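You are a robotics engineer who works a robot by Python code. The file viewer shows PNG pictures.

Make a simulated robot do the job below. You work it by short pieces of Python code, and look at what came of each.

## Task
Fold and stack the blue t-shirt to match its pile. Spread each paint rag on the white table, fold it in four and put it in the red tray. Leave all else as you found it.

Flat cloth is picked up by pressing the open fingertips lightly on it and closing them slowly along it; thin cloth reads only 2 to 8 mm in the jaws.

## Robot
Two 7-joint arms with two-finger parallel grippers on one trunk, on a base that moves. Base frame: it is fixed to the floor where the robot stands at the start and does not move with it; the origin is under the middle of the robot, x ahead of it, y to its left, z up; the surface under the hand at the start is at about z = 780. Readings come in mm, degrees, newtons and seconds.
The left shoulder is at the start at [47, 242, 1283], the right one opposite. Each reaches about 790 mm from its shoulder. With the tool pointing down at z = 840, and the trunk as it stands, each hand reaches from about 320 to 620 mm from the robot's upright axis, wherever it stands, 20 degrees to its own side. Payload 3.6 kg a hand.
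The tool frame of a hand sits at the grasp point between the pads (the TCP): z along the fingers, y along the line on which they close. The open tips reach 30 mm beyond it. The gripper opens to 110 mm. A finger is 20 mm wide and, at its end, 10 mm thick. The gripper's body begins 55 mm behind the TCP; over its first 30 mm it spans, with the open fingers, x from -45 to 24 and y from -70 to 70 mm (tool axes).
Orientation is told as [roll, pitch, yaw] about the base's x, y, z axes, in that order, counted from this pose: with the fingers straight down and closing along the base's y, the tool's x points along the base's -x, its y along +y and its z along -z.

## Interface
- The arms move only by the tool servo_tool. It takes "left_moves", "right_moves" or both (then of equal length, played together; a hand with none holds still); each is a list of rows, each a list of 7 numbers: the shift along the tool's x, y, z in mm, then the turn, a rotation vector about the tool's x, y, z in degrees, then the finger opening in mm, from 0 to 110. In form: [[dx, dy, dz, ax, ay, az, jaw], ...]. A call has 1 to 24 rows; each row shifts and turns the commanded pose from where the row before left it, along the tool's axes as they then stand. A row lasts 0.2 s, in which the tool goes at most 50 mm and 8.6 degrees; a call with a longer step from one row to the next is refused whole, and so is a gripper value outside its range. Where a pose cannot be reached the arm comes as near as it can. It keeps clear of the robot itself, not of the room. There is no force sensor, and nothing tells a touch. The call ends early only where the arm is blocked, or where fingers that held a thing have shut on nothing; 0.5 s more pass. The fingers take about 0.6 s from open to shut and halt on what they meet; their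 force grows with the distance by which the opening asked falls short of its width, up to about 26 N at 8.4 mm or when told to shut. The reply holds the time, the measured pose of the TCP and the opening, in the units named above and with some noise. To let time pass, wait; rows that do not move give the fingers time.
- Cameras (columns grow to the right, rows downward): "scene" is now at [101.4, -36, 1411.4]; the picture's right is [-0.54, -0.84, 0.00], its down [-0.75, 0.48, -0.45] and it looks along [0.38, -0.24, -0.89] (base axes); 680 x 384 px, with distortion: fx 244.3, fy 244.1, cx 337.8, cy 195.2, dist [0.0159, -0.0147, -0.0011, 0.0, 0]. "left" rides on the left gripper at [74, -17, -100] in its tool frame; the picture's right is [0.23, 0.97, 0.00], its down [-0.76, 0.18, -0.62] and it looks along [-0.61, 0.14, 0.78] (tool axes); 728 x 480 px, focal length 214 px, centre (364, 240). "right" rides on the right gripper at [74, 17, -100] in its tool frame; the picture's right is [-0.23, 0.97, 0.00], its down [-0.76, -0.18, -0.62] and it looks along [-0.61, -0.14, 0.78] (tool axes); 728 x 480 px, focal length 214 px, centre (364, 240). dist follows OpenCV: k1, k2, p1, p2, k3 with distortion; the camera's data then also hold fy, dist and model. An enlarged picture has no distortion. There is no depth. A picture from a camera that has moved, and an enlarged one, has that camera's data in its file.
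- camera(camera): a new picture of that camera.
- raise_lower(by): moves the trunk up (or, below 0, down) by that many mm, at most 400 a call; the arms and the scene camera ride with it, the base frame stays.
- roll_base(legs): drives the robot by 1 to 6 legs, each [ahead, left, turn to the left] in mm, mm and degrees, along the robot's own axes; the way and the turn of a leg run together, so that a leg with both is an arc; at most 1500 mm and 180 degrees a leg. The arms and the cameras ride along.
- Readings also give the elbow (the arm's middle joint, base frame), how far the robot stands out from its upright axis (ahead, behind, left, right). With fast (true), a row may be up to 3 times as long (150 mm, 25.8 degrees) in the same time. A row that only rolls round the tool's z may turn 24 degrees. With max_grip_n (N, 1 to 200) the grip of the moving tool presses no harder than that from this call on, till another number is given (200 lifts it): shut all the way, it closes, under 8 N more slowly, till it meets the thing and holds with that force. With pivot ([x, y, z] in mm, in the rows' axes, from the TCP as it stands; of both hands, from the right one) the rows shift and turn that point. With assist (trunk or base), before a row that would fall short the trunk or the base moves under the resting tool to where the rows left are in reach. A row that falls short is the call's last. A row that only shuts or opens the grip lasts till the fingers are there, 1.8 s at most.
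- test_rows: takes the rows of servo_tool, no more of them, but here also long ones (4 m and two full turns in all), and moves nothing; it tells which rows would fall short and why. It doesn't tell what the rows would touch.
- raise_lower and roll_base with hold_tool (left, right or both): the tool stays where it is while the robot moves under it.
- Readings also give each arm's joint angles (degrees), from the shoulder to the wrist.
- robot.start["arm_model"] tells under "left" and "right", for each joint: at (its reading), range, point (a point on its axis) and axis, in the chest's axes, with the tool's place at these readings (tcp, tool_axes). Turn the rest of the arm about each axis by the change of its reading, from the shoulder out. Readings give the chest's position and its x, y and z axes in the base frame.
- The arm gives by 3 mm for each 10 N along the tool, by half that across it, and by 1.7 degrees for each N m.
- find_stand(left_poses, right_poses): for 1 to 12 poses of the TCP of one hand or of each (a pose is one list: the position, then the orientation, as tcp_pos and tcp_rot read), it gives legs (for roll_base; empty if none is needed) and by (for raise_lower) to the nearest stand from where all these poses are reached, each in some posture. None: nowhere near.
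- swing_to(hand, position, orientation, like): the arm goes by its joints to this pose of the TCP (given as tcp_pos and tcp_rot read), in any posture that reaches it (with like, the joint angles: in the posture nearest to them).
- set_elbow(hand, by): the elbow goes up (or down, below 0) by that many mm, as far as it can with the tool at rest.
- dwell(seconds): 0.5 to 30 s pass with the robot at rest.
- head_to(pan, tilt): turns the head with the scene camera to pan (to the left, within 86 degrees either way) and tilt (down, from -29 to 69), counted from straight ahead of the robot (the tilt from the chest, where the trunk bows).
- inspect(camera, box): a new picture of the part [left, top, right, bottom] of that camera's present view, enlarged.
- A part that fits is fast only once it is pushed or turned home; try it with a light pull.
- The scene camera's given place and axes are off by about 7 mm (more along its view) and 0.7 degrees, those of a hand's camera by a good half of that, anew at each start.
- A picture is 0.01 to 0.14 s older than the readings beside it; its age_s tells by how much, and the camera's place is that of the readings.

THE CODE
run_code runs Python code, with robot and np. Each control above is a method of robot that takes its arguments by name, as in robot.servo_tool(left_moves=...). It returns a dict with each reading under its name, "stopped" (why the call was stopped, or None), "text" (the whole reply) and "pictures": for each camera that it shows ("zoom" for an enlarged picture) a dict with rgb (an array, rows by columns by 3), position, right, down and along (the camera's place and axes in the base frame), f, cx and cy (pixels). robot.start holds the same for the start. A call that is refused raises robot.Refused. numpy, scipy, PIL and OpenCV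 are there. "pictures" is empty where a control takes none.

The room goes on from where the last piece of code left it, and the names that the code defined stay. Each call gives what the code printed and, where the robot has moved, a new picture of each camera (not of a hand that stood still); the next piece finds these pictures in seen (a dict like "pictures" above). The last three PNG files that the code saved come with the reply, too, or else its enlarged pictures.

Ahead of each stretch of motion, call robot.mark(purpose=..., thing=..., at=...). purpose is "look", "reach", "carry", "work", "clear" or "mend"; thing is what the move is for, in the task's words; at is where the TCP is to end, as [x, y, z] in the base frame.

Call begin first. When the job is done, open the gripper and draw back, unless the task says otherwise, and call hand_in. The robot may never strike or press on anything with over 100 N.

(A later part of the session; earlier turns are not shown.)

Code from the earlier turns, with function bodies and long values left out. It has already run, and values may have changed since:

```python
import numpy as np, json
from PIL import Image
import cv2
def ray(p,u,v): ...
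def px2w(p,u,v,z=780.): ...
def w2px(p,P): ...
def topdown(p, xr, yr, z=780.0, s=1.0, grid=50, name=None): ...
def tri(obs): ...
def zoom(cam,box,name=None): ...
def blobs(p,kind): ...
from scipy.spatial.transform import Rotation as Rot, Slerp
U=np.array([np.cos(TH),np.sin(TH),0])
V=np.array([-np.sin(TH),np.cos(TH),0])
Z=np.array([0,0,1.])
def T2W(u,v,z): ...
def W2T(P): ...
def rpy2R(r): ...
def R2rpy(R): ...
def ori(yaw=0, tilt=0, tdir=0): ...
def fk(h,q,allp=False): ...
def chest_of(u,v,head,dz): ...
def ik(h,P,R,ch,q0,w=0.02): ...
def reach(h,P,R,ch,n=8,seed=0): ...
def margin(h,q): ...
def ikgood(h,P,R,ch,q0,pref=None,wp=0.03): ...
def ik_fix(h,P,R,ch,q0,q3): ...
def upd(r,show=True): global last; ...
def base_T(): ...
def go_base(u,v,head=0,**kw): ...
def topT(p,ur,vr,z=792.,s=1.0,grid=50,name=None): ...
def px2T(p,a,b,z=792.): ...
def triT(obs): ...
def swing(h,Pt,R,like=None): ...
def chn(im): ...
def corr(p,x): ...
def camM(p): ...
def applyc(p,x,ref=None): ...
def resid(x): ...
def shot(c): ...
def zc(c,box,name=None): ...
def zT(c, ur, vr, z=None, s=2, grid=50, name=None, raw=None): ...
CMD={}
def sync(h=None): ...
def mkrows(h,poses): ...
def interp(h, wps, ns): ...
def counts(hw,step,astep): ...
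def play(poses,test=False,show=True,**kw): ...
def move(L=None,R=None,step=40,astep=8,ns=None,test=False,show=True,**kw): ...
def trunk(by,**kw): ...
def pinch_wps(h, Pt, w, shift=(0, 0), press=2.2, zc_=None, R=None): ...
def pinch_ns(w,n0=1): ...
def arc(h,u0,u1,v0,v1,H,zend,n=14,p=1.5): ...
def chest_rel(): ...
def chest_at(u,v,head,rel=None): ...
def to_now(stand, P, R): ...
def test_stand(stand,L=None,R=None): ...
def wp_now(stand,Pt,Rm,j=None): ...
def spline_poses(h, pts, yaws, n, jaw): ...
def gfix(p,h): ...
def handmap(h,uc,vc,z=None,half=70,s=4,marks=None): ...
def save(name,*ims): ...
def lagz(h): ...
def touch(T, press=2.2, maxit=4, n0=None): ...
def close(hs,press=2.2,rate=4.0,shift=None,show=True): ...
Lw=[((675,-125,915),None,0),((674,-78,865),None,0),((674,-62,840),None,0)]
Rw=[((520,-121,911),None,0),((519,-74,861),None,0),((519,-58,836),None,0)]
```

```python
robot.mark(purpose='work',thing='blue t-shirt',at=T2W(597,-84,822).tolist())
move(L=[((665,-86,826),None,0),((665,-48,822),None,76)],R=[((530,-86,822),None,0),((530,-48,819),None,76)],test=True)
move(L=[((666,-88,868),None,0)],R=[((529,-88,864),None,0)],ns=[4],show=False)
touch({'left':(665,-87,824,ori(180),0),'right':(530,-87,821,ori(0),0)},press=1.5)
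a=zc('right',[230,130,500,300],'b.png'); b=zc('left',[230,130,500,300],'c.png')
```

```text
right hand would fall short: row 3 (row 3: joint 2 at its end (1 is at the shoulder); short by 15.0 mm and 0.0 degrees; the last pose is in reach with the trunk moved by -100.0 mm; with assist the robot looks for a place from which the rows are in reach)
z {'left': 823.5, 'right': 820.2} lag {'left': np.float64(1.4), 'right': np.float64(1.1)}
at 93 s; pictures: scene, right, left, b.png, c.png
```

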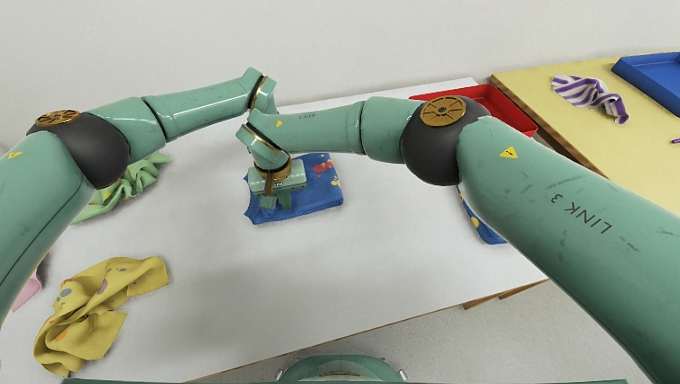

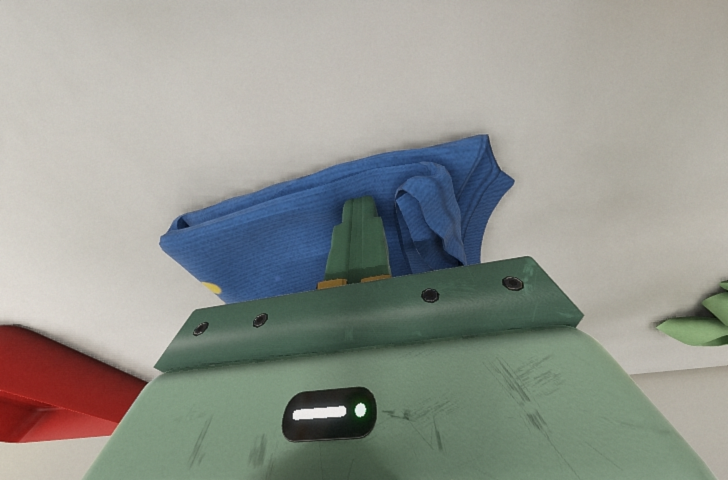

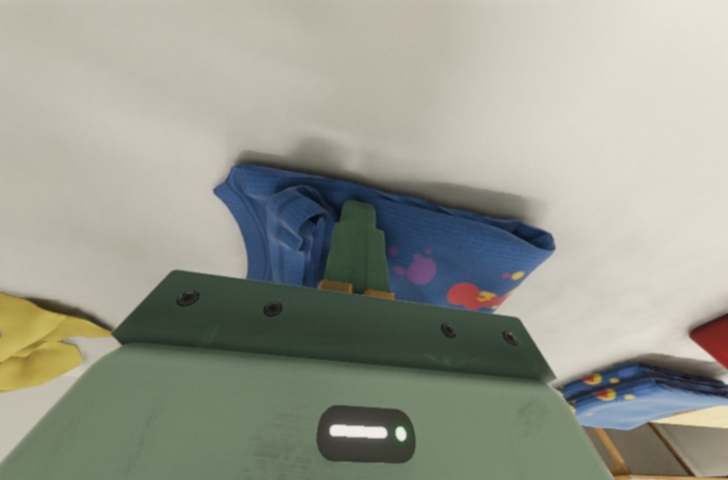

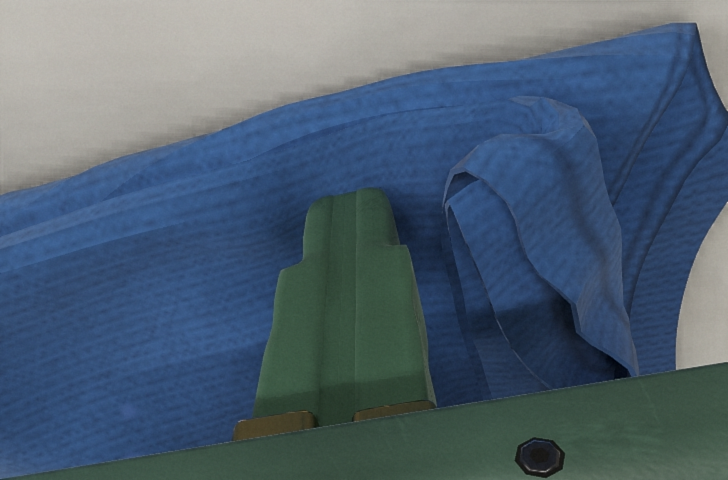

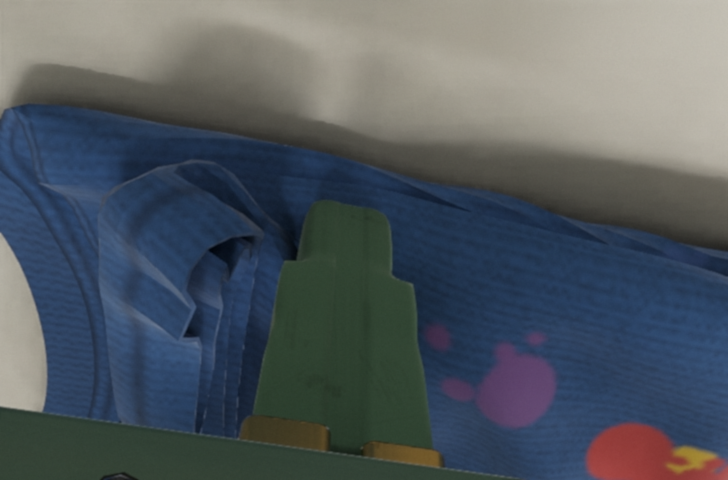

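```python
zl=CMD['left'][0][2]; zr=CMD['right'][0][2]
Lw=[((665,-47,zl+1.0),ori(180,1.5,90),82),((665,-46,zl+1.0),None,84),((668,-55,885),ori(180),70)]
Rw=[((529,-59,zr+2.0),ori(0,2.5,90),88),((529,-58.5,zr+2.0),None,90),((524,-68,881),ori(0),70)]
move(L=Lw,R=Rw,ns=[9,2,3],test=True)
move(L=Lw[:2],R=Rw[:2],ns=[9,2])
a=zc('right',[230,130,500,300],'a.png')
robot.mark(purpose='clear',thing='blue t-shirt',at=T2W(597,-60,885).tolist())
move(L=[((665,-46,zl+18),None,84),Lw[2]],R=[((529,-59,zr+18),None,90),Rw[2]],ns=[1,2])
a=zc('right',[150,110,500,300],'b.png'); b=zc('left',[230,110,580,300],'c.png')
```

```text
every row is in reach
t=95.8 stop=None
 left T[665.2 -47.1 824.7] rot[-1.5, -0.2, 163.5] w=82.5 q=[87, 25, -95, 61, -123, 91, 25]
 right T[529.1 -59.5 822. ] rot[1.9, -0.2, -16.6] w=88.2 q=[90, -24, -112, 44, -106, 82, -150]
 lag {'left': [0.2, -1.1, 1.2], 'right': [0.1, -1.0, 0.5]}
t=98.1 stop=None
 left T[668.3 -56.  885.1] rot[0.0, 0.1, 163.5] w=69.9 q=[93, 26, -94, 65, -122, 97, 24]
 right T[523.8 -68.7 880.9] rot[-0.1, -0.1, -16.7] w=70.1 q=[99, -20, -110, 54, -105, 88, -147]
 lag {'left': [0.3, -1.0, 0.1], 'right': [-0.2, -0.7, -0.1]}
at 98 s; pictures: scene, right, left, a.png, b.png, c.png
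```

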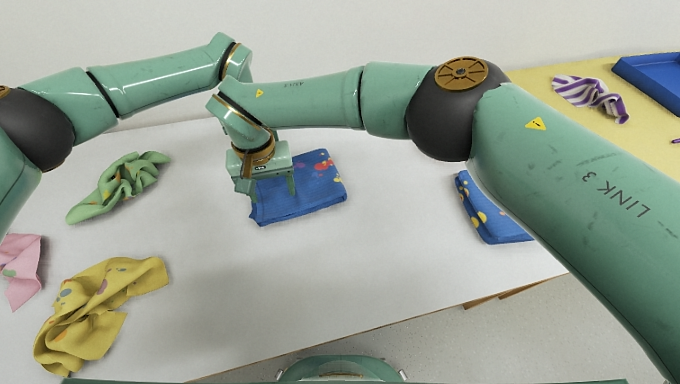

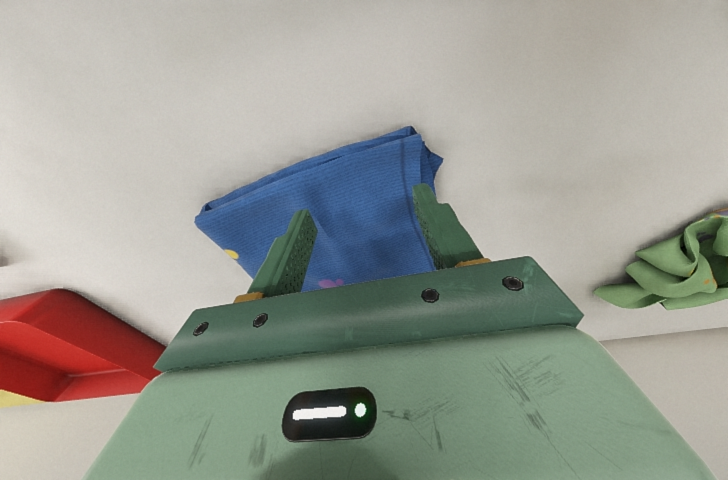

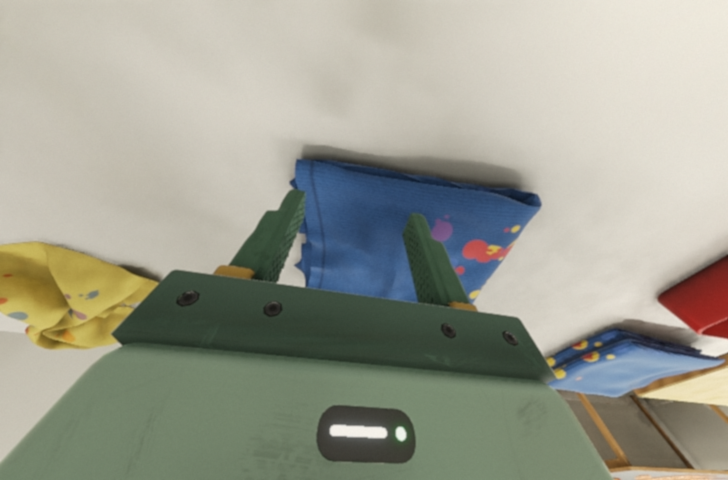

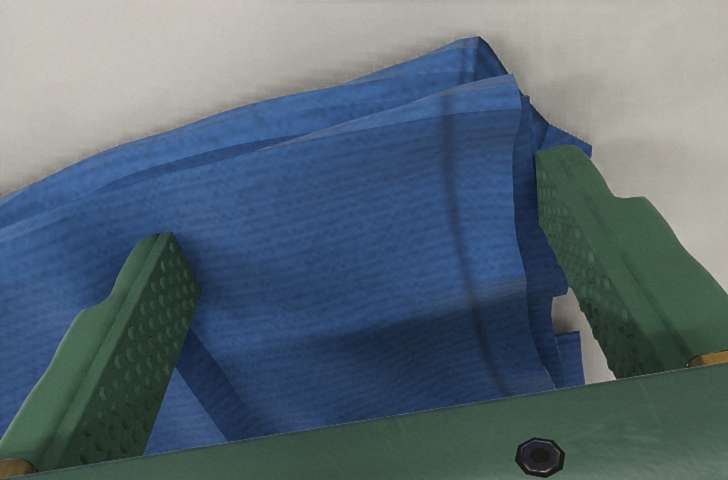

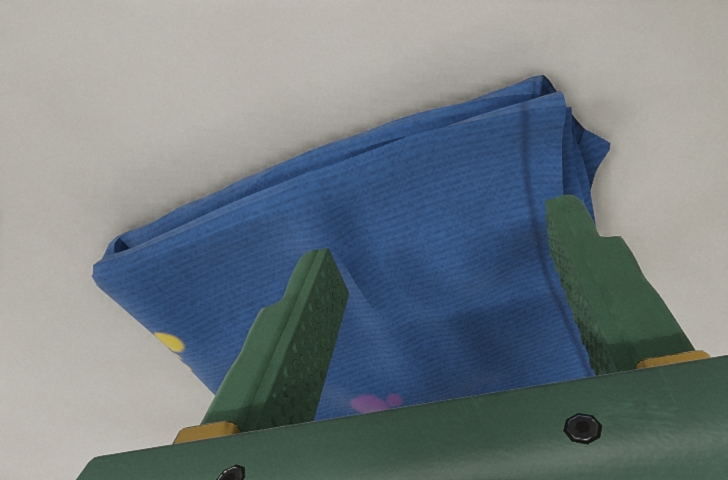

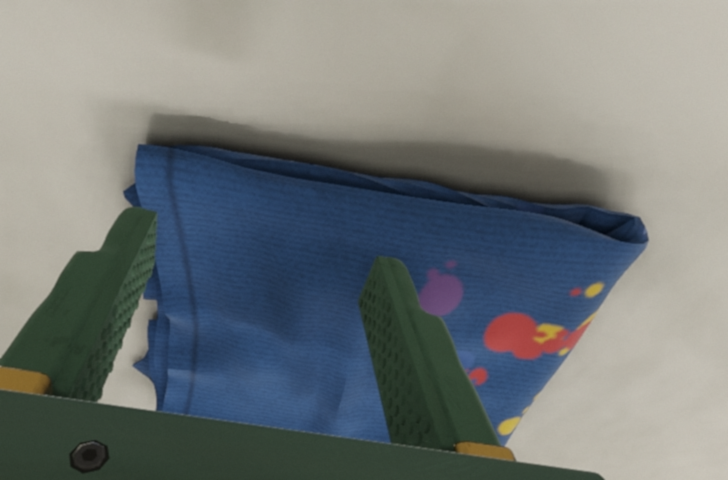

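```python
q=zT('scene',(440,740),(-320,40),z=794,s=2,grid=20); i1=topT(q,(440,740),(-320,40),794,2,20)
q=gfix(zT('right',(440,740),(-320,40),z=792,s=2),'right'); i2=topT(q,(440,740),(-320,40),792,2,20)
save('a.png',i1,i2)
pS5=shot('scene')
Rw=[((597,-228,860),ori(0,16,90),34),((597,-228,818),None,34),((597,-200,950),ori(0),0),((560,-200,1090),ori(0),0),((420,-745,1090),ori(-4),0),((416,-640,970),ori(-4,10,-94),0),((420,-510,850),ori(-4,45,-94),0),((420,-470,870),ori(-4,45,-94),0)]
Lw=[((600,60,900),ori(-150),70),((520,170,940),ori(-110),70)]+[((500,190,950),ori(-90),70)]*6
move(L=Lw,R=Rw,ns=[3]*8,test=True)
```

```text
right hand would fall short: row 4, 5, 6, 13, 14, 15, 16, 17, 18, 19 (row 4: joint 7 at its end (1 is at the shoulder); short by 7.0 mm and 0.0 degrees; another posture of the arm reaches the last pose; with assist the robot looks for a place from which the rows are in reach)
at 98 s; pictures: scene, a.png
```

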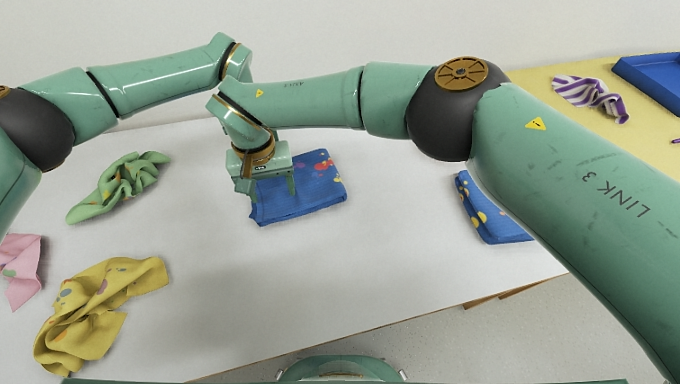

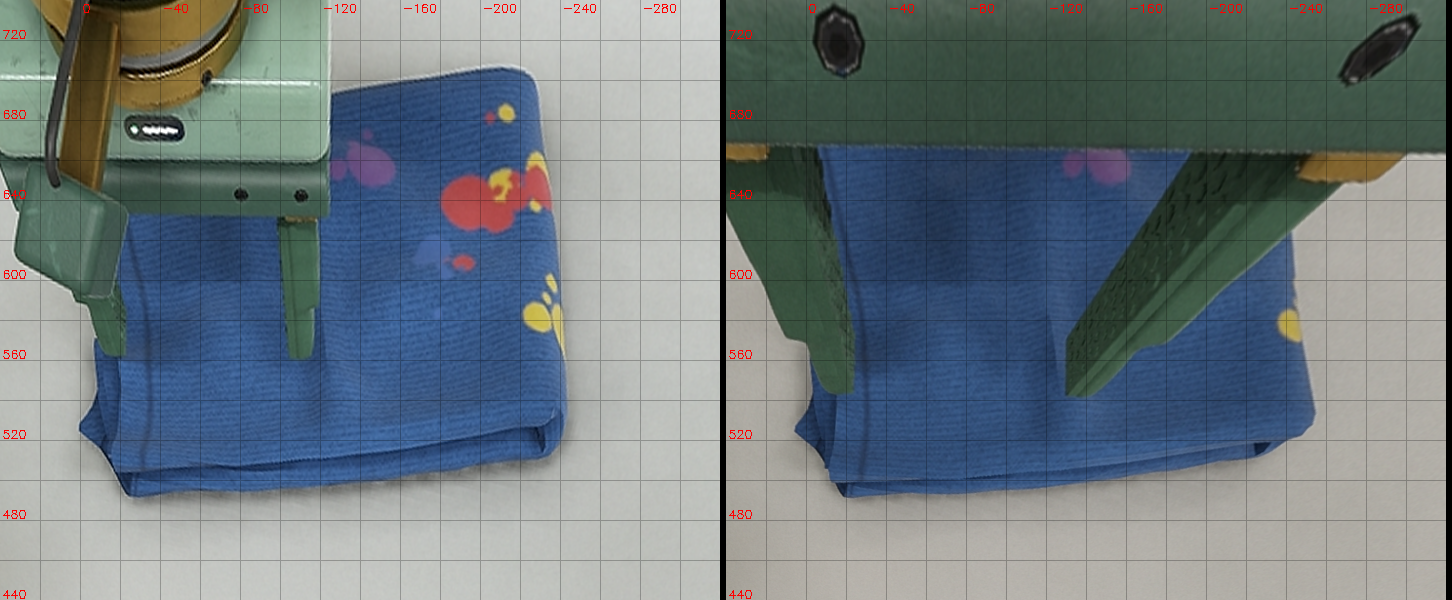

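```python
def smooth(h,pts,Rs,n,jaws=None):
    # smooth path through table points; Rs = list of orientations at the same knots (each <180 deg from the last)
    from scipy.interpolate import PchipInterpolator
    P0=W2T(CMD[h][0]); pts=np.array([P0]+list(pts),float); t=np.linspace(0,1,len(pts)); f=PchipInterpolator(t,pts)
    sl=Slerp(t,Rot.from_matrix(np.array([CMD[h][1]]+list(Rs)))); js=[CMD[h][2]]+list(jaws if jaws is not None else [CMD[h][2]]*len(Rs))
    return [(T2W(*f(i/n)),sl(i/n).as_matrix(),float(np.interp(i/n,t,js))) for i in range(1,n+1)]
Rg=ori(185,16,95)
pr=smooth('right',[(545,-130,892),(585,-195,885),(602,-228,855)],[ori(302),ori(243,6,95),Rg],22,[60,45,34])
pl=smooth('left',[(625,40,905),(555,130,940),(490,185,955)],[ori(-150),ori(-120),ori(-90)],22,[70,70,70])
play({'left':pl,'right':pr},test=True)
Rw=[((570,-160,890),ori(270),34),((602,-228,855),Rg,34),((602,-228,818),None,34),((597,-200,950),ori(185),0),((560,-200,1090),ori(185),0),((400,-745,1090),ori(176),0),((408,-640,970),ori(176,10,-94),0),((417,-510,850),ori(176,45,-94),0),((420,-470,870),ori(176,45,-94),0)]
Lw=[((600,60,900),ori(-150),70),((520,170,940),ori(-110),70)]+[((490,185,955),ori(-90),70)]*7
move(L=Lw,R=Rw,ns=[2]*9,test=True)
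```

```text
every row is in reach
every row is in reach
at 98 s; pictures: scene
```

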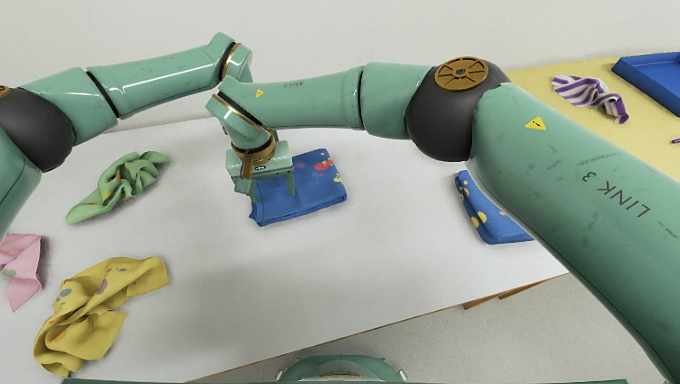

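```python
robot.mark(purpose='reach',thing='blue t-shirt',at=T2W(602,-234,817).tolist())
pr=smooth('right',[(545,-130,892),(585,-200,885),(602,-234,852)],[ori(302),ori(243,6,95),Rg],22,[60,45,34])
play({'left':pl,'right':pr})
save('a.png',handmap('right',602,-225,z=795,half=110,s=3))
q=zT('scene',(440,740),(-320,40),z=794,s=2,grid=20,name='b.png')
a=zc('right',[230,110,500,300],'c.png')
```

```text
t=103.0 stop=None
 left T[490.4 184.3 955.6] rot[0.1, -0.2, -106.7] w=69.9 q=[89, 85, -82, 125, -126, 107, 110]
 right T[ 602.4 -234.9  851.5] rot[-16.1, 0.2, 168.3] w=35.1 q=[87, 1, -93, 45, -106, 86, -4]
 lag {'left': [0.4, -0.7, 0.6], 'right': [0.4, -0.9, -0.5]}
at 103 s; pictures: scene, right, left, a.png, b.png, c.png
```

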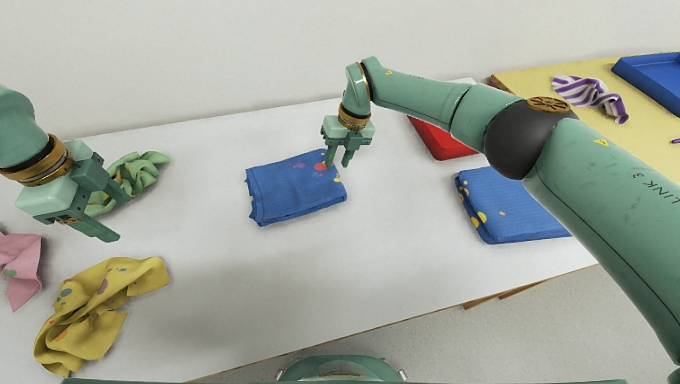

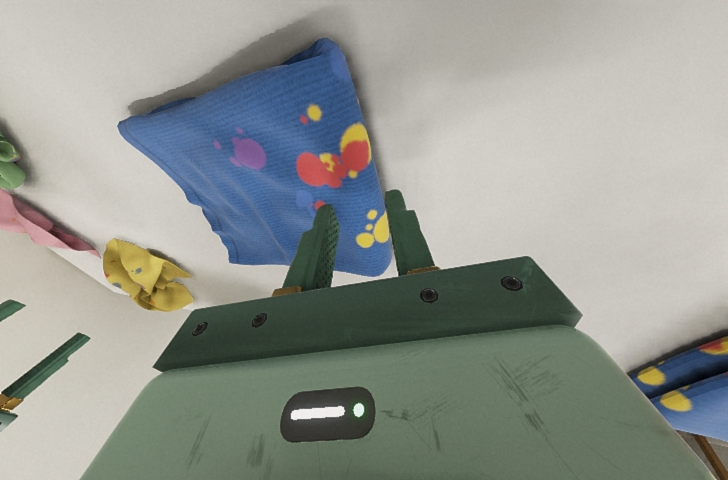

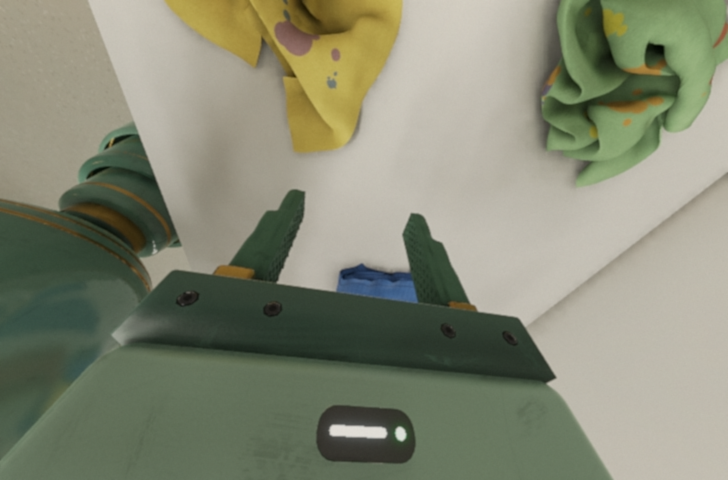

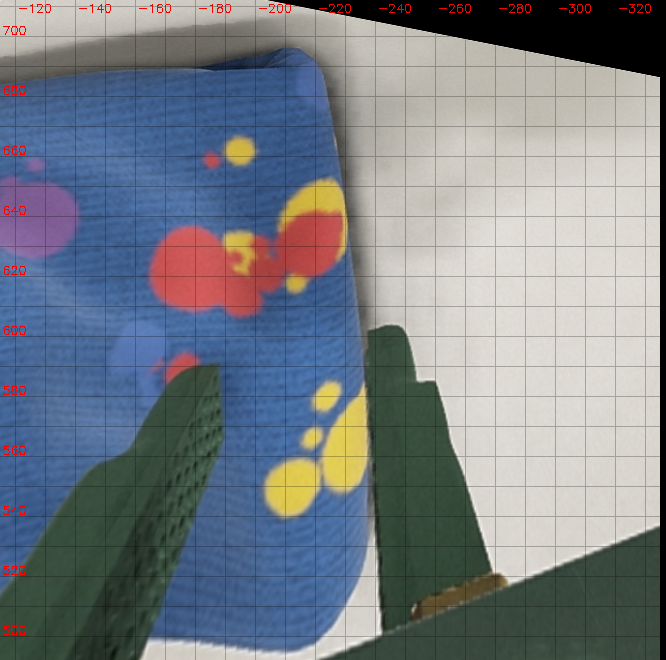

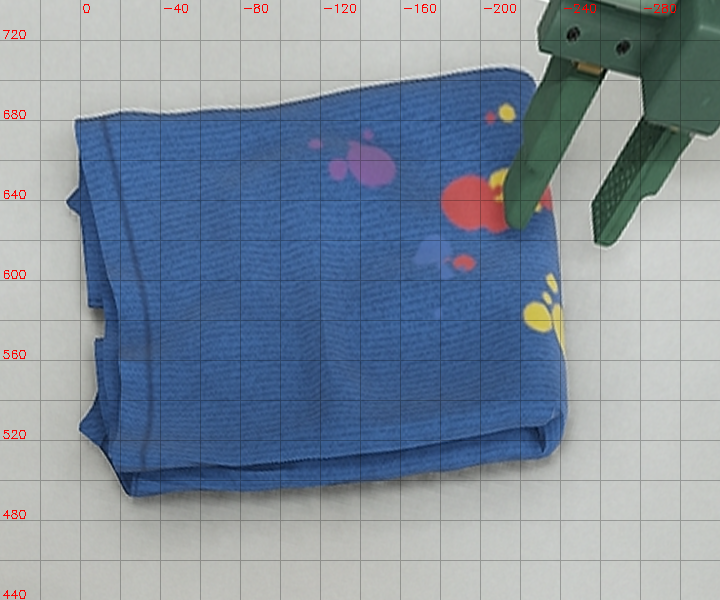

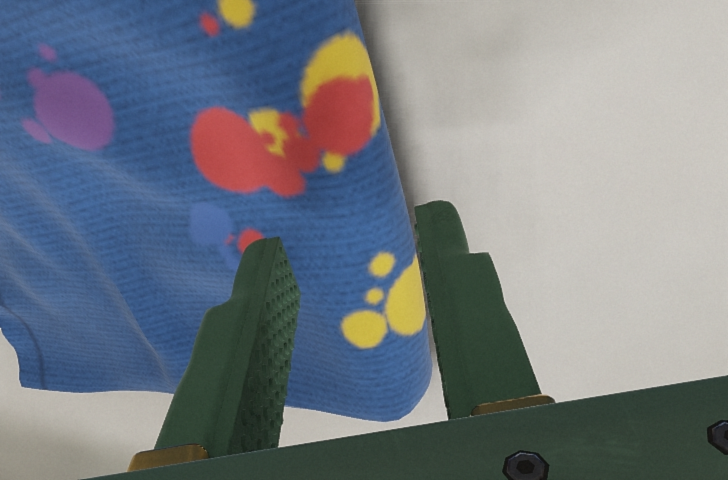

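```python
touch({'right':(604,-235.5,814.3,Rg,34)},press=1.8)
d95=np.array([np.cos(np.radians(95)),np.sin(np.radians(95))])
close(['right'],press=1.6,rate=3.5,shift={'right':(12*d95[0],12*d95[1],3.2)})
a=zc('right',[250,110,480,290],'a.png'); b=zc('scene',[280,140,380,220],'b.png')
```

```text
z {'right': 816.0} lag {'right': np.float64(3.9)}
t=106.1 stop=None
 left T[490.1 184.5 955.7] rot[0.0, -0.2, -106.3] w=69.9 q=[89, 85, -82, 125, -126, 107, 111]
 right T[ 602.9 -224.7  819.6] rot[-15.8, 0.2, 168.4] w=7.0 q=[84, -3, -93, 37, -106, 84, -6]
 lag {'right': [-0.1, -1.2, 1.1]}
at 106 s; pictures: scene, right, a.png, b.png
```

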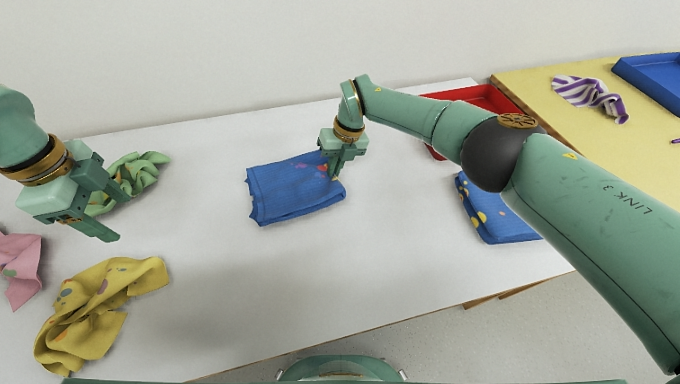

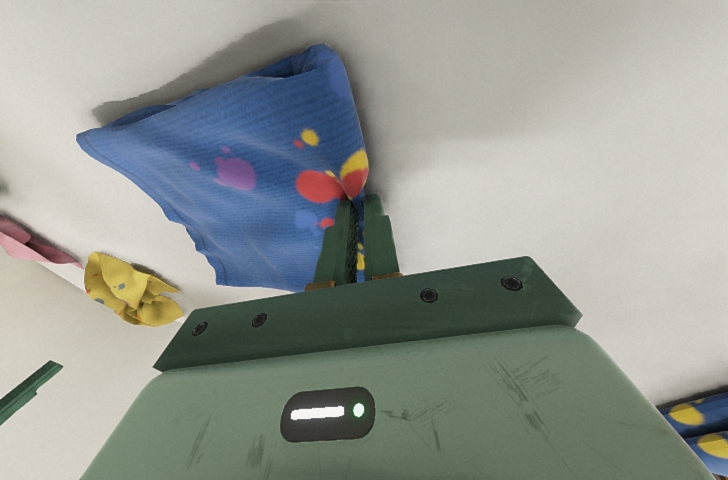

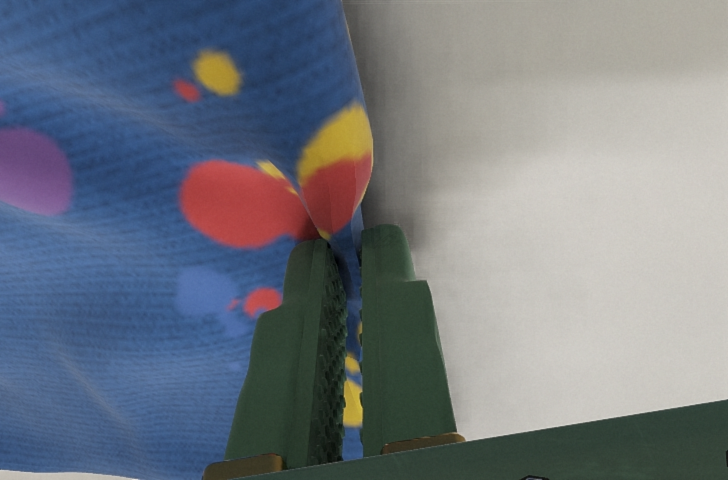

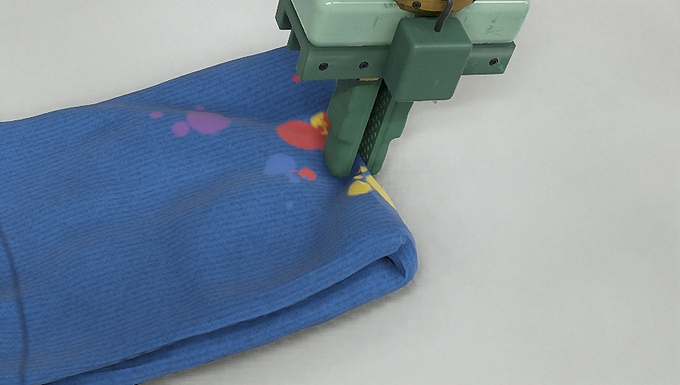

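```python
robot.mark(purpose='carry',thing='blue t-shirt',at=T2W(416,-520,850).tolist())
pr=smooth('right',[(602,-218,865),(595,-200,940),(580,-190,1020),(555,-205,1078)],[ori(185,16,95),ori(185,8,95),ori(185),ori(183)],14,[0,0,0,0])
play({'right':pr})
b=zc('scene',[220,0,440,260],'b.png'); a=zc('left',[260,170,480,320],'a.png')
```

```text
t=109.4 stop=None
 left T[490.4 184.5 955.5] rot[0.0, -0.2, -106.3] w=69.9 q=[89, 85, -82, 125, -126, 107, 111]
 right T[ 555.2 -206.  1077.2] rot[0.1, 0.1, 166.3] w=6.3 q=[116, 1, -96, 64, -110, 113, 8]
 lag {'right': [0.2, -1.0, -0.8]}
at 111 s; pictures: scene, right, b.png, a.png
```

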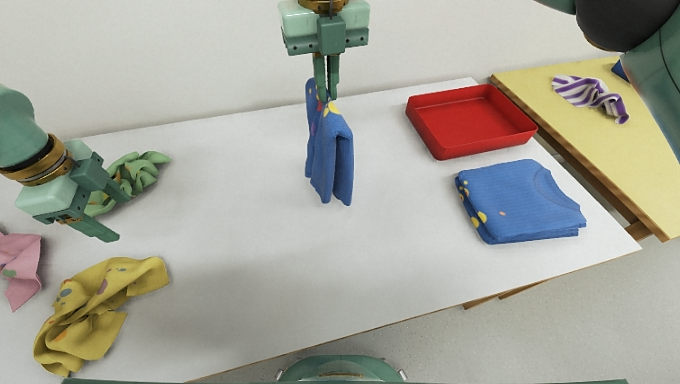

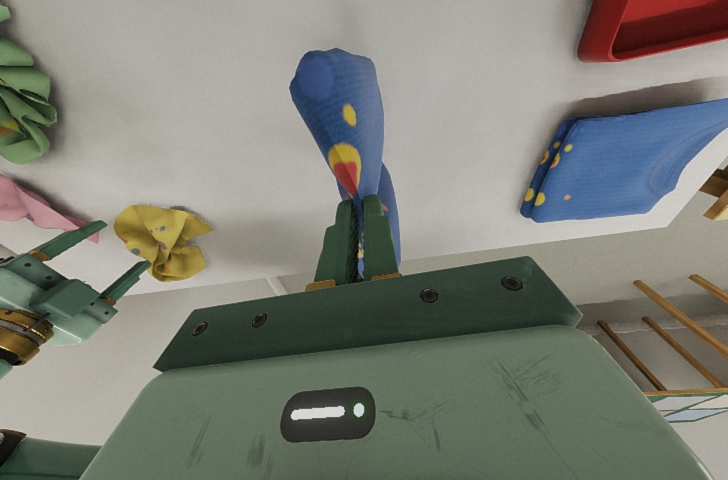

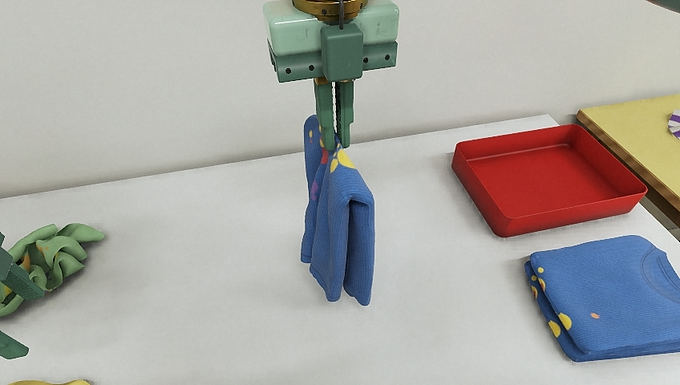

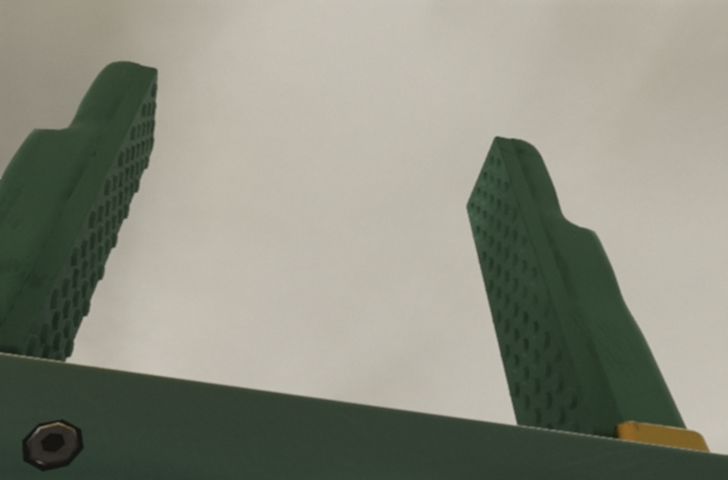

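```python
pr=smooth('right',[(470,-340,1105),(415,-560,1112),(405,-700,1108),(404,-736,1098)],[ori(181),ori(179),ori(177),ori(176.5)],20,[0,0,0,0])
play({'right':pr},test=True)
play({'right':pr})
robot.dwell(seconds=0.6)
```

```text
every row is in reach
Traceback (most recent call last):
  File "code49", line 4, in <module>
    play({'right':pr})
    ~~~~^^^^^^^^^^^^^^
  File "code16", line 59, in play
    r=robot.servo_tool(**{h+'_moves':mkrows(h,p[s0:s0+24]) for h,p in poses.items()},**kw); upd(r,False)
Refused: row 8 steps farther than a row can; nothing moved
at 111 s; pictures: scene
```

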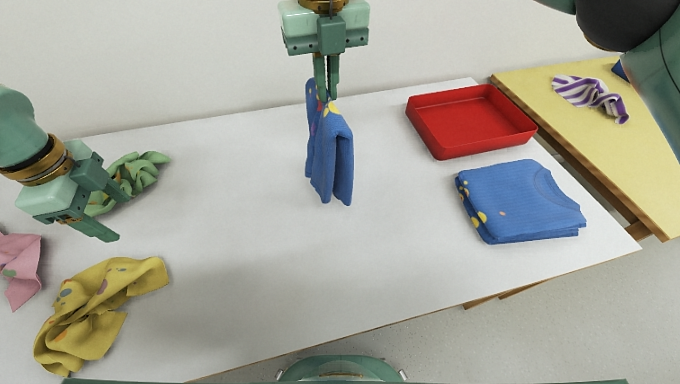

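```python
def flow(L=None,R=None,step=40,astep=8.2,ease=True,test=False,show=True,run=True,**kw):
    # smooth, evenly paced path through waypoints (Ptable,R,jaw) for one or both hands (same number of waypoints)
    from scipy.interpolate import PchipInterpolator
    hw={h:w for h,w in (('left',L),('right',R)) if w is not None}
    K={}
    for h,w in hw.items():
        P=[W2T(CMD[h][0])]; Rs=[CMD[h][1]]; J=[CMD[h][2]]
        for (p,r,j) in w:
            P.append(P[-1] if p is None else np.array(p,float)); Rs.append(Rs[-1] if r is None else r); J.append(J[-1] if j is None else j)
        K[h]=(np.array(P),Rot.from_matrix(np.array(Rs)),np.array(J,float))
    def cost(P,Rr): return np.maximum(np.linalg.norm(np.diff(P,axis=0),axis=1)/step,np.degrees((Rr[:-1].inv()*Rr[1:]).magnitude())/astep)
    seg=np.max([cost(K[h][0],K[h][1]) for h in K],axis=0)+1e-3
    t=np.r_[0,np.cumsum(seg)]; ts=np.linspace(0,t[-1],600); ts[-1]=t[-1]
    F={h:(PchipInterpolator(t,K[h][0]),Slerp(t,K[h][1])) for h in K}
    c=np.r_[0,np.cumsum(np.max([cost(F[h][0](ts),F[h][1](ts)) for h in K],axis=0)+1e-6)]
    n=max(1,int(np.ceil(c[-1])))
    while True:
        w=np.ones(n)
        if ease and n>=4: w[0]=w[-1]=0.45
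        if ease and n>=8: w[1]=w[-2]=0.8; w[0]=w[-1]=0.35
        if c[-1]/w.sum()<=1.0: break
        n+=1
    tt=np.clip(np.interp(np.cumsum(w)/w.sum()*c[-1],c,ts),0,t[-1]); tt[-1]=t[-1]
    poses={h:[(T2W(*F[h][0](x)),F[h][1](x).as_matrix(),float(np.interp(x,t,K[h][2]))) for x in tt] for h in K}
    if test:
        r=play(poses,test=True)
        if not run or 'every row' not in r['text']: return None
    return play(poses,show=show,**kw)
flow(R=[((470,-340,1105),ori(181),0),((415,-560,1112),ori(179),0),((404,-736,1100),ori(176.5),0)],step=36)
b=zc('scene',[440,20,680,270],'b.png'); a=zc('right',[230,20,520,320],'a.png')
```

```text
t=115.2 stop=None
 left T[490.2 184.3 955.7] rot[0.0, -0.2, -106.3] w=69.9 q=[89, 85, -82, 125, -126, 107, 111]
 right T[ 402.5 -736.7 1099. ] rot[0.1, 0.1, 159.9] w=6.3 q=[131, 61, -116, 64, -120, 122, -52]
 lag {'right': [-1.5, -0.7, -1.0]}
at 117 s; pictures: scene, right, b.png, a.png
```

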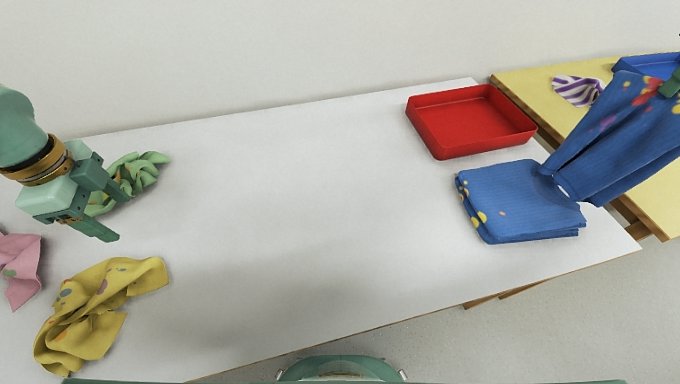

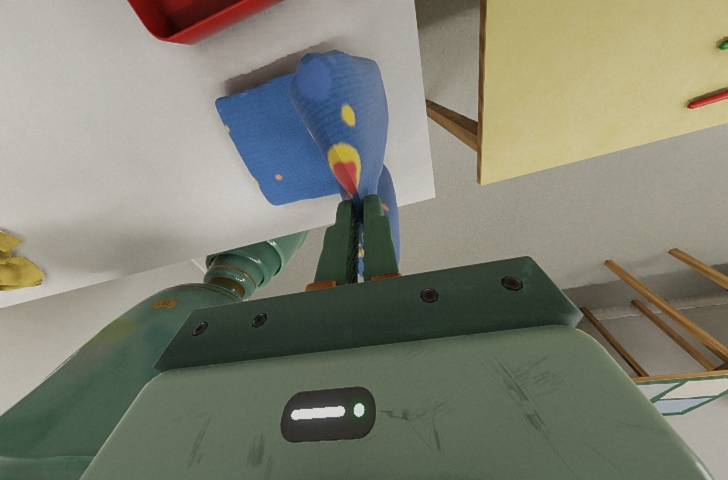

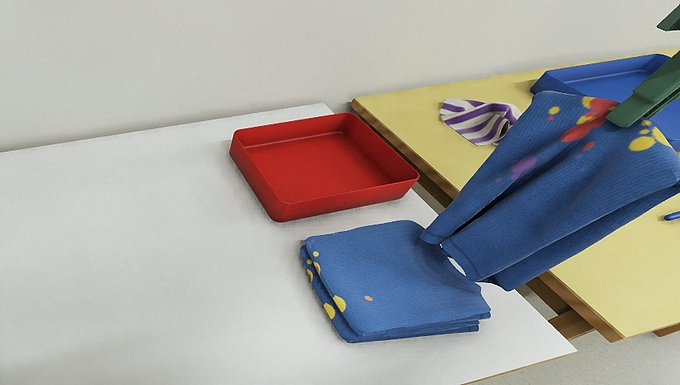

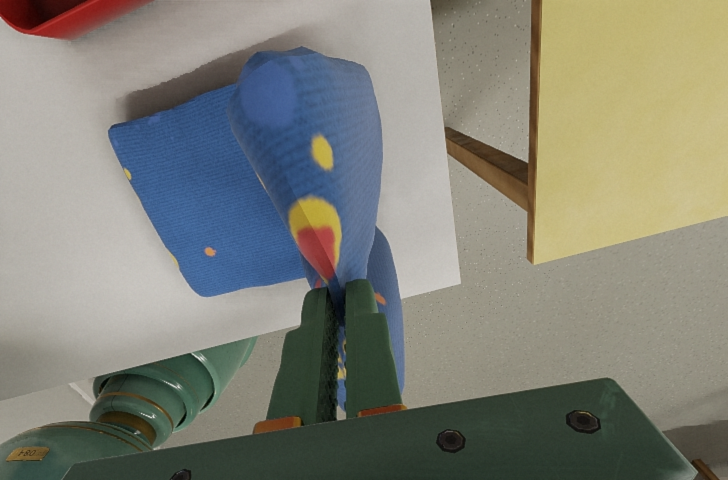

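```python
def planeview(p,O,ex,ey,xr,yr,s=2,grid=20,name=None):
    # picture of the plane O + a*ex + b*ey (table coords); right = +a, up = +b
    A,B=np.meshgrid(np.arange(xr[0],xr[1],1/s),np.arange(yr[1],yr[0],-1/s))
    Pt=np.array(O,float)+A[...,None]*np.array(ex,float)+B[...,None]*np.array(ey,float)
    P=Pt[...,:1]*U+Pt[...,1:2]*V+Pt[...,2:]*Z
    u,v=w2px(p,P); im=cv2.remap(np.ascontiguousarray(p['rgb']),u.astype(np.float32),v.astype(np.float32),cv2.INTER_CUBIC); ov=im.copy()
    for x in range(int(np.ceil(xr[0]/grid)*grid),int(xr[1]),grid):
        c=int((x-xr[0])*s); cv2.line(ov,(c,0),(c,im.shape[0]),(0,0,0),1)
    for y in range(int(np.ceil(yr[0]/grid)*grid),int(yr[1]),grid):
        r=int((yr[1]-y)*s); cv2.line(ov,(0,r),(im.shape[1],r),(0,0,0),1)
    im=cv2.addWeighted(ov,0.25,im,0.75,0)
    for x in range(int(np.ceil(xr[0]/grid/2)*grid*2),int(xr[1]),grid*2): cv2.putText(im,str(x),(int((x-xr[0])*s)+2,12),0,0.4,(255,0,0),1)
    for y in range(int(np.ceil(yr[0]/grid/2)*grid*2),int(yr[1]),grid*2): cv2.putText(im,str(y),(2,int((yr[1]-y)*s)-2),0,0.4,(255,0,0),1)
    if name: Image.fromarray(im).save(name)
    return im
b=zc('scene',[520,50,680,220],'b.png')
planeview(b,(0,-730,0),(1,0,0),(0,0,1),(270,540),(790,1120),s=2.5,name='a.png')
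```

```text
at 117 s; pictures: b.png, a.png
```

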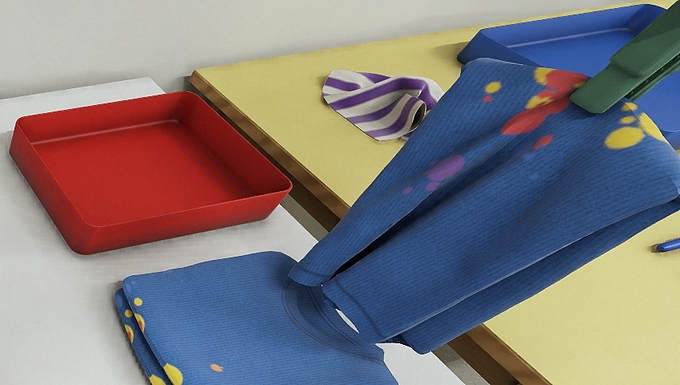

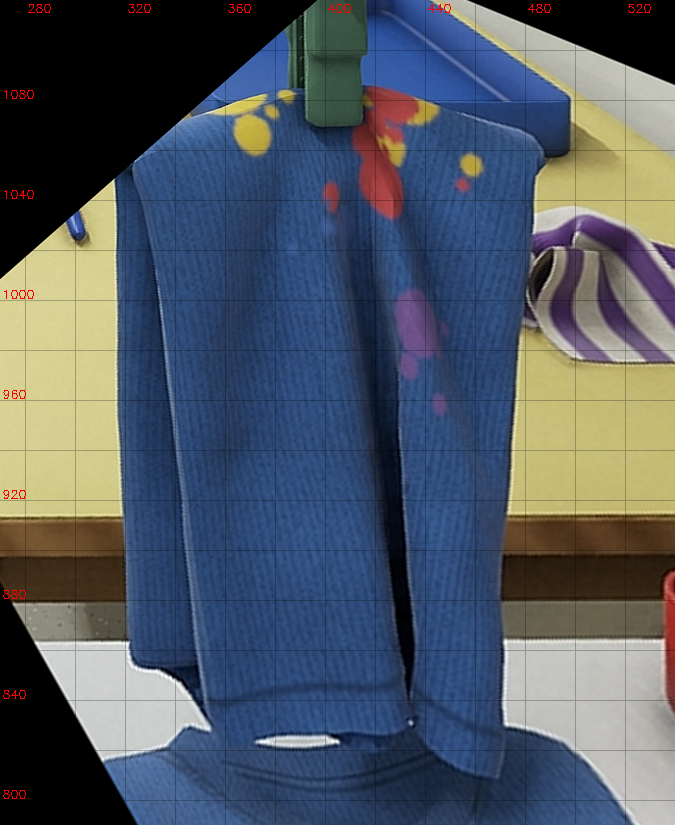

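```python
Ln=lambda yaw=180,t=0: ori(yaw,t,90)
def ori2(yaw,tv,lean):
    # tv: tips lean toward the hand's +v side (closing plane); lean: tips lean away from the robot
    d=Rot.from_euler('z',yaw-180,degrees=True).as_matrix()
    return d@Rot.from_rotvec(np.cross(-Z,U)*np.radians(lean)).as_matrix()@ori(180,tv,90)
Rw=[((420,-520,1112),ori(178),0),((490,-460,1060),ori(180),0),((490,-240,830),ori(180),0),((490,-195,830),ori(180),0),((410,-200,880),ori2(180,-10,8),34),((410,-200,817),ori2(180,-16,8),34),((410,-220,1060),ori2(180,0,8),0)]
Lw=[((490,185,955),ori(-90),70)]*3+[((560,0,930),ori(-135),50),((570,-200,880),ori2(180,-10,0),34),((570,-200,817),ori2(180,-16,0),34),((570,-220,1060),ori2(180,0,0),0)]
move(L=Lw,R=Rw,ns=[2]*7,test=True)
for st in [(20,-380,-45),(10,-420,-35),(0,-460,-30),(-20,-480,-25)]:
    print(st)
    test_stand(st,L=[((520,st[1]-50,1000),ori(-135+st[2])),((485,-620,1090),ori2(176,0,0)),((485,-740,1090),ori2(176,0,0)),((490,-630,960),ori2(176,0,0)),((495,-525,860),ori2(176,0,0)),((497,-495,880),ori2(176,0,0))],
      R=[((330,-680,1090),ori2(176,0,8)),((325,-620,1090),ori2(176,0,8)),((325,-730,1090),ori2(176,0,8)),((330,-620,960),ori2(176,0,8)),((335,-515,860),ori2(176,0,8)),((337,-485,880),ori2(176,0,8))])
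```

```text
every row is in reach
(20, -380, -45)
every row is in reach
(10, -420, -35)
every row is in reach
(0, -460, -30)
every row is in reach
(-20, -480, -25)
every row is in reach
at 117 s; pictures: scene
```

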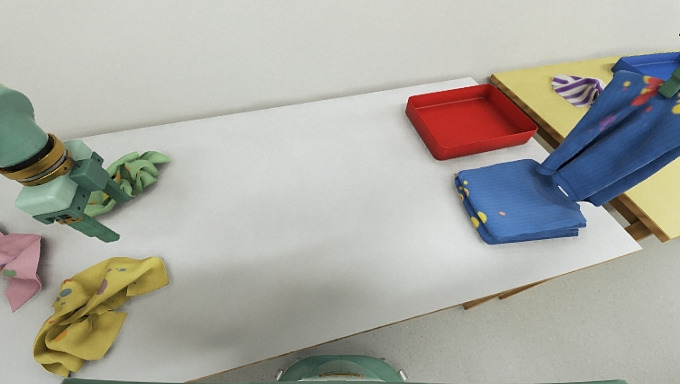

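```python
robot.mark(purpose='mend',thing='blue t-shirt',at=T2W(490,-180,830).tolist())
flow(R=[((405,-715,1122),None,0),((425,-530,1120),ori(178),0),((482,-458,1078),ori(180),0),((490,-425,1043),None,0),((490,-250,862),None,0),((490,-215,836),None,0),((490,-180,830),ori(180,10,-90),0)],step=30,test=True)
q=zT('scene',(340,640),(-470,-120),z=795,s=2.5,grid=20,name='a.png'); a=zc('right',[300,60,620,320],'b.png')
```

```text
every row is in reach
t=123.9 stop=None
 left T[490.4 184.2 955.7] rot[0.0, -0.1, -106.3] w=69.9 q=[89, 85, -82, 125, -126, 107, 111]
 right T[ 490.1 -181.   830.5] rot[10.1, 0.3, 163.2] w=6.1 q=[90, -2, -105, 76, -131, 100, 37]
 lag {'right': [0.1, -1.0, 0.5]}
at 126 s; pictures: scene, right, a.png, b.png
```

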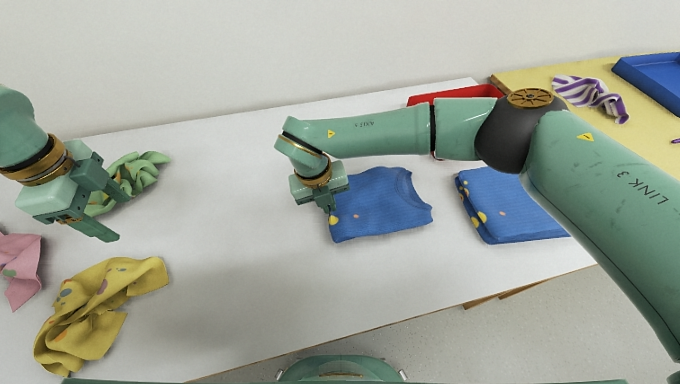

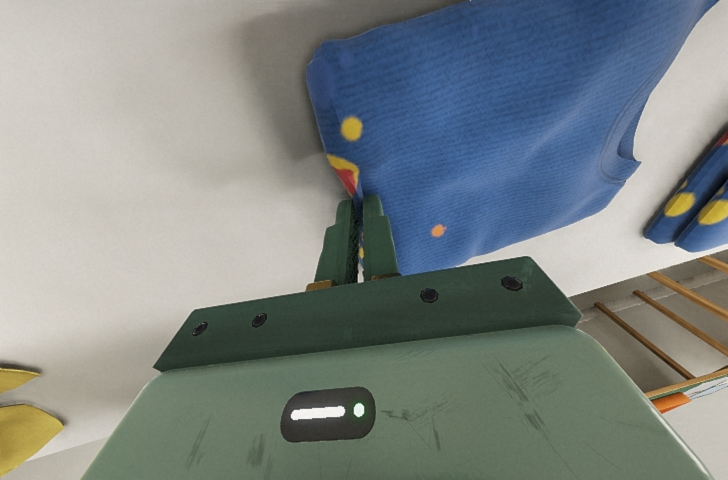

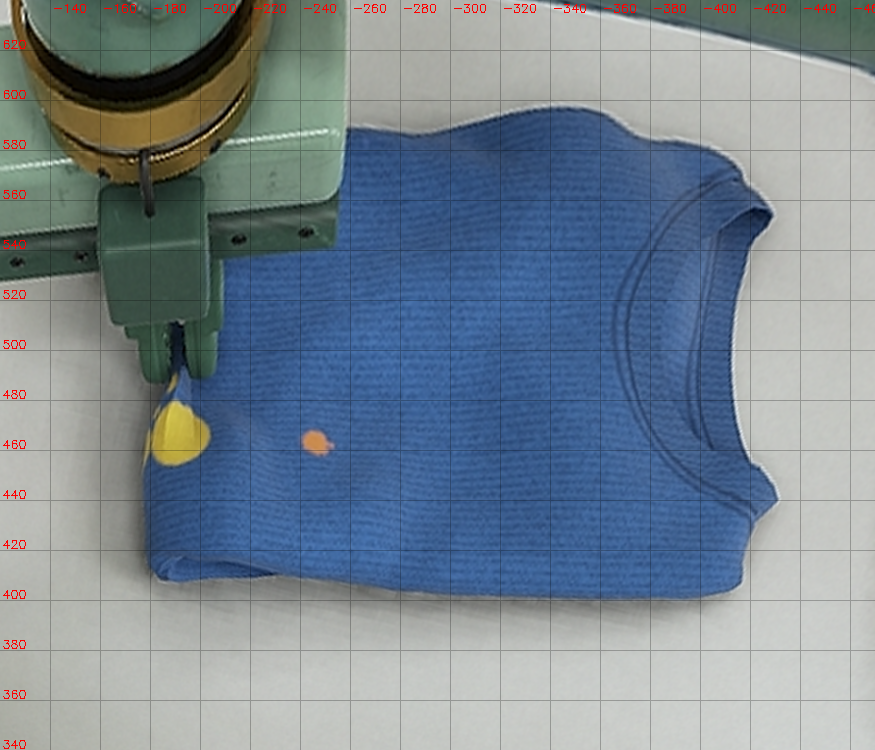

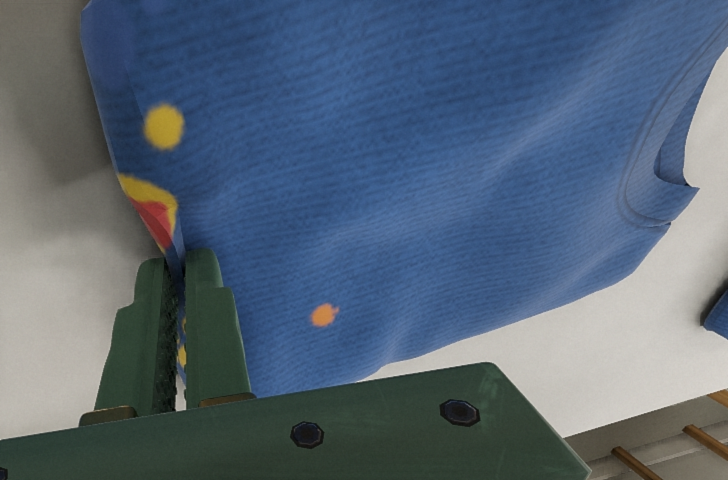

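```python
robot.mark(purpose='mend',thing='blue t-shirt',at=T2W(490,-178,860).tolist())
move(R=[((490,-174,829),None,34),((490,-168,850),None,36)],ns=[3,1],show=False)
RgR=ori2(180,-16,8); RgL=ori2(180,-16,0)
flow(R=[((470,-168,868),ori2(180,-12,3),34),((425,-170,868),ori2(180,-15,7),34),((412,-170,858),RgR,34)],
     L=[((545,70,930),ori(-125),55),((575,-110,885),ori2(200,-12,0),38),((573,-170,860),RgL,34)],step=42,test=True)
save('a.png',handmap('left',565,-185,z=797,half=60),handmap('right',425,-185,z=794,half=60))
q=zT('scene',(340,640),(-470,-120),z=795,s=2.5,grid=20,name='b.png')
```

```text
every row is in reach
t=131.7 stop=None
 left T[ 573.1 -170.9  859.6] rot[16.1, 0.0, 163.5] w=33.8 q=[82, 25, -85, 84, -125, 83, 49]
 right T[ 412.1 -171.3  857.2] rot[16.0, 8.1, 163.5] w=34.0 q=[96, -2, -109, 101, -140, 107, 58]
 lag {'left': [0.1, -0.9, -0.4], 'right': [0.1, -1.3, -0.8]}
at 132 s; pictures: scene, right, left, a.png, b.png
```

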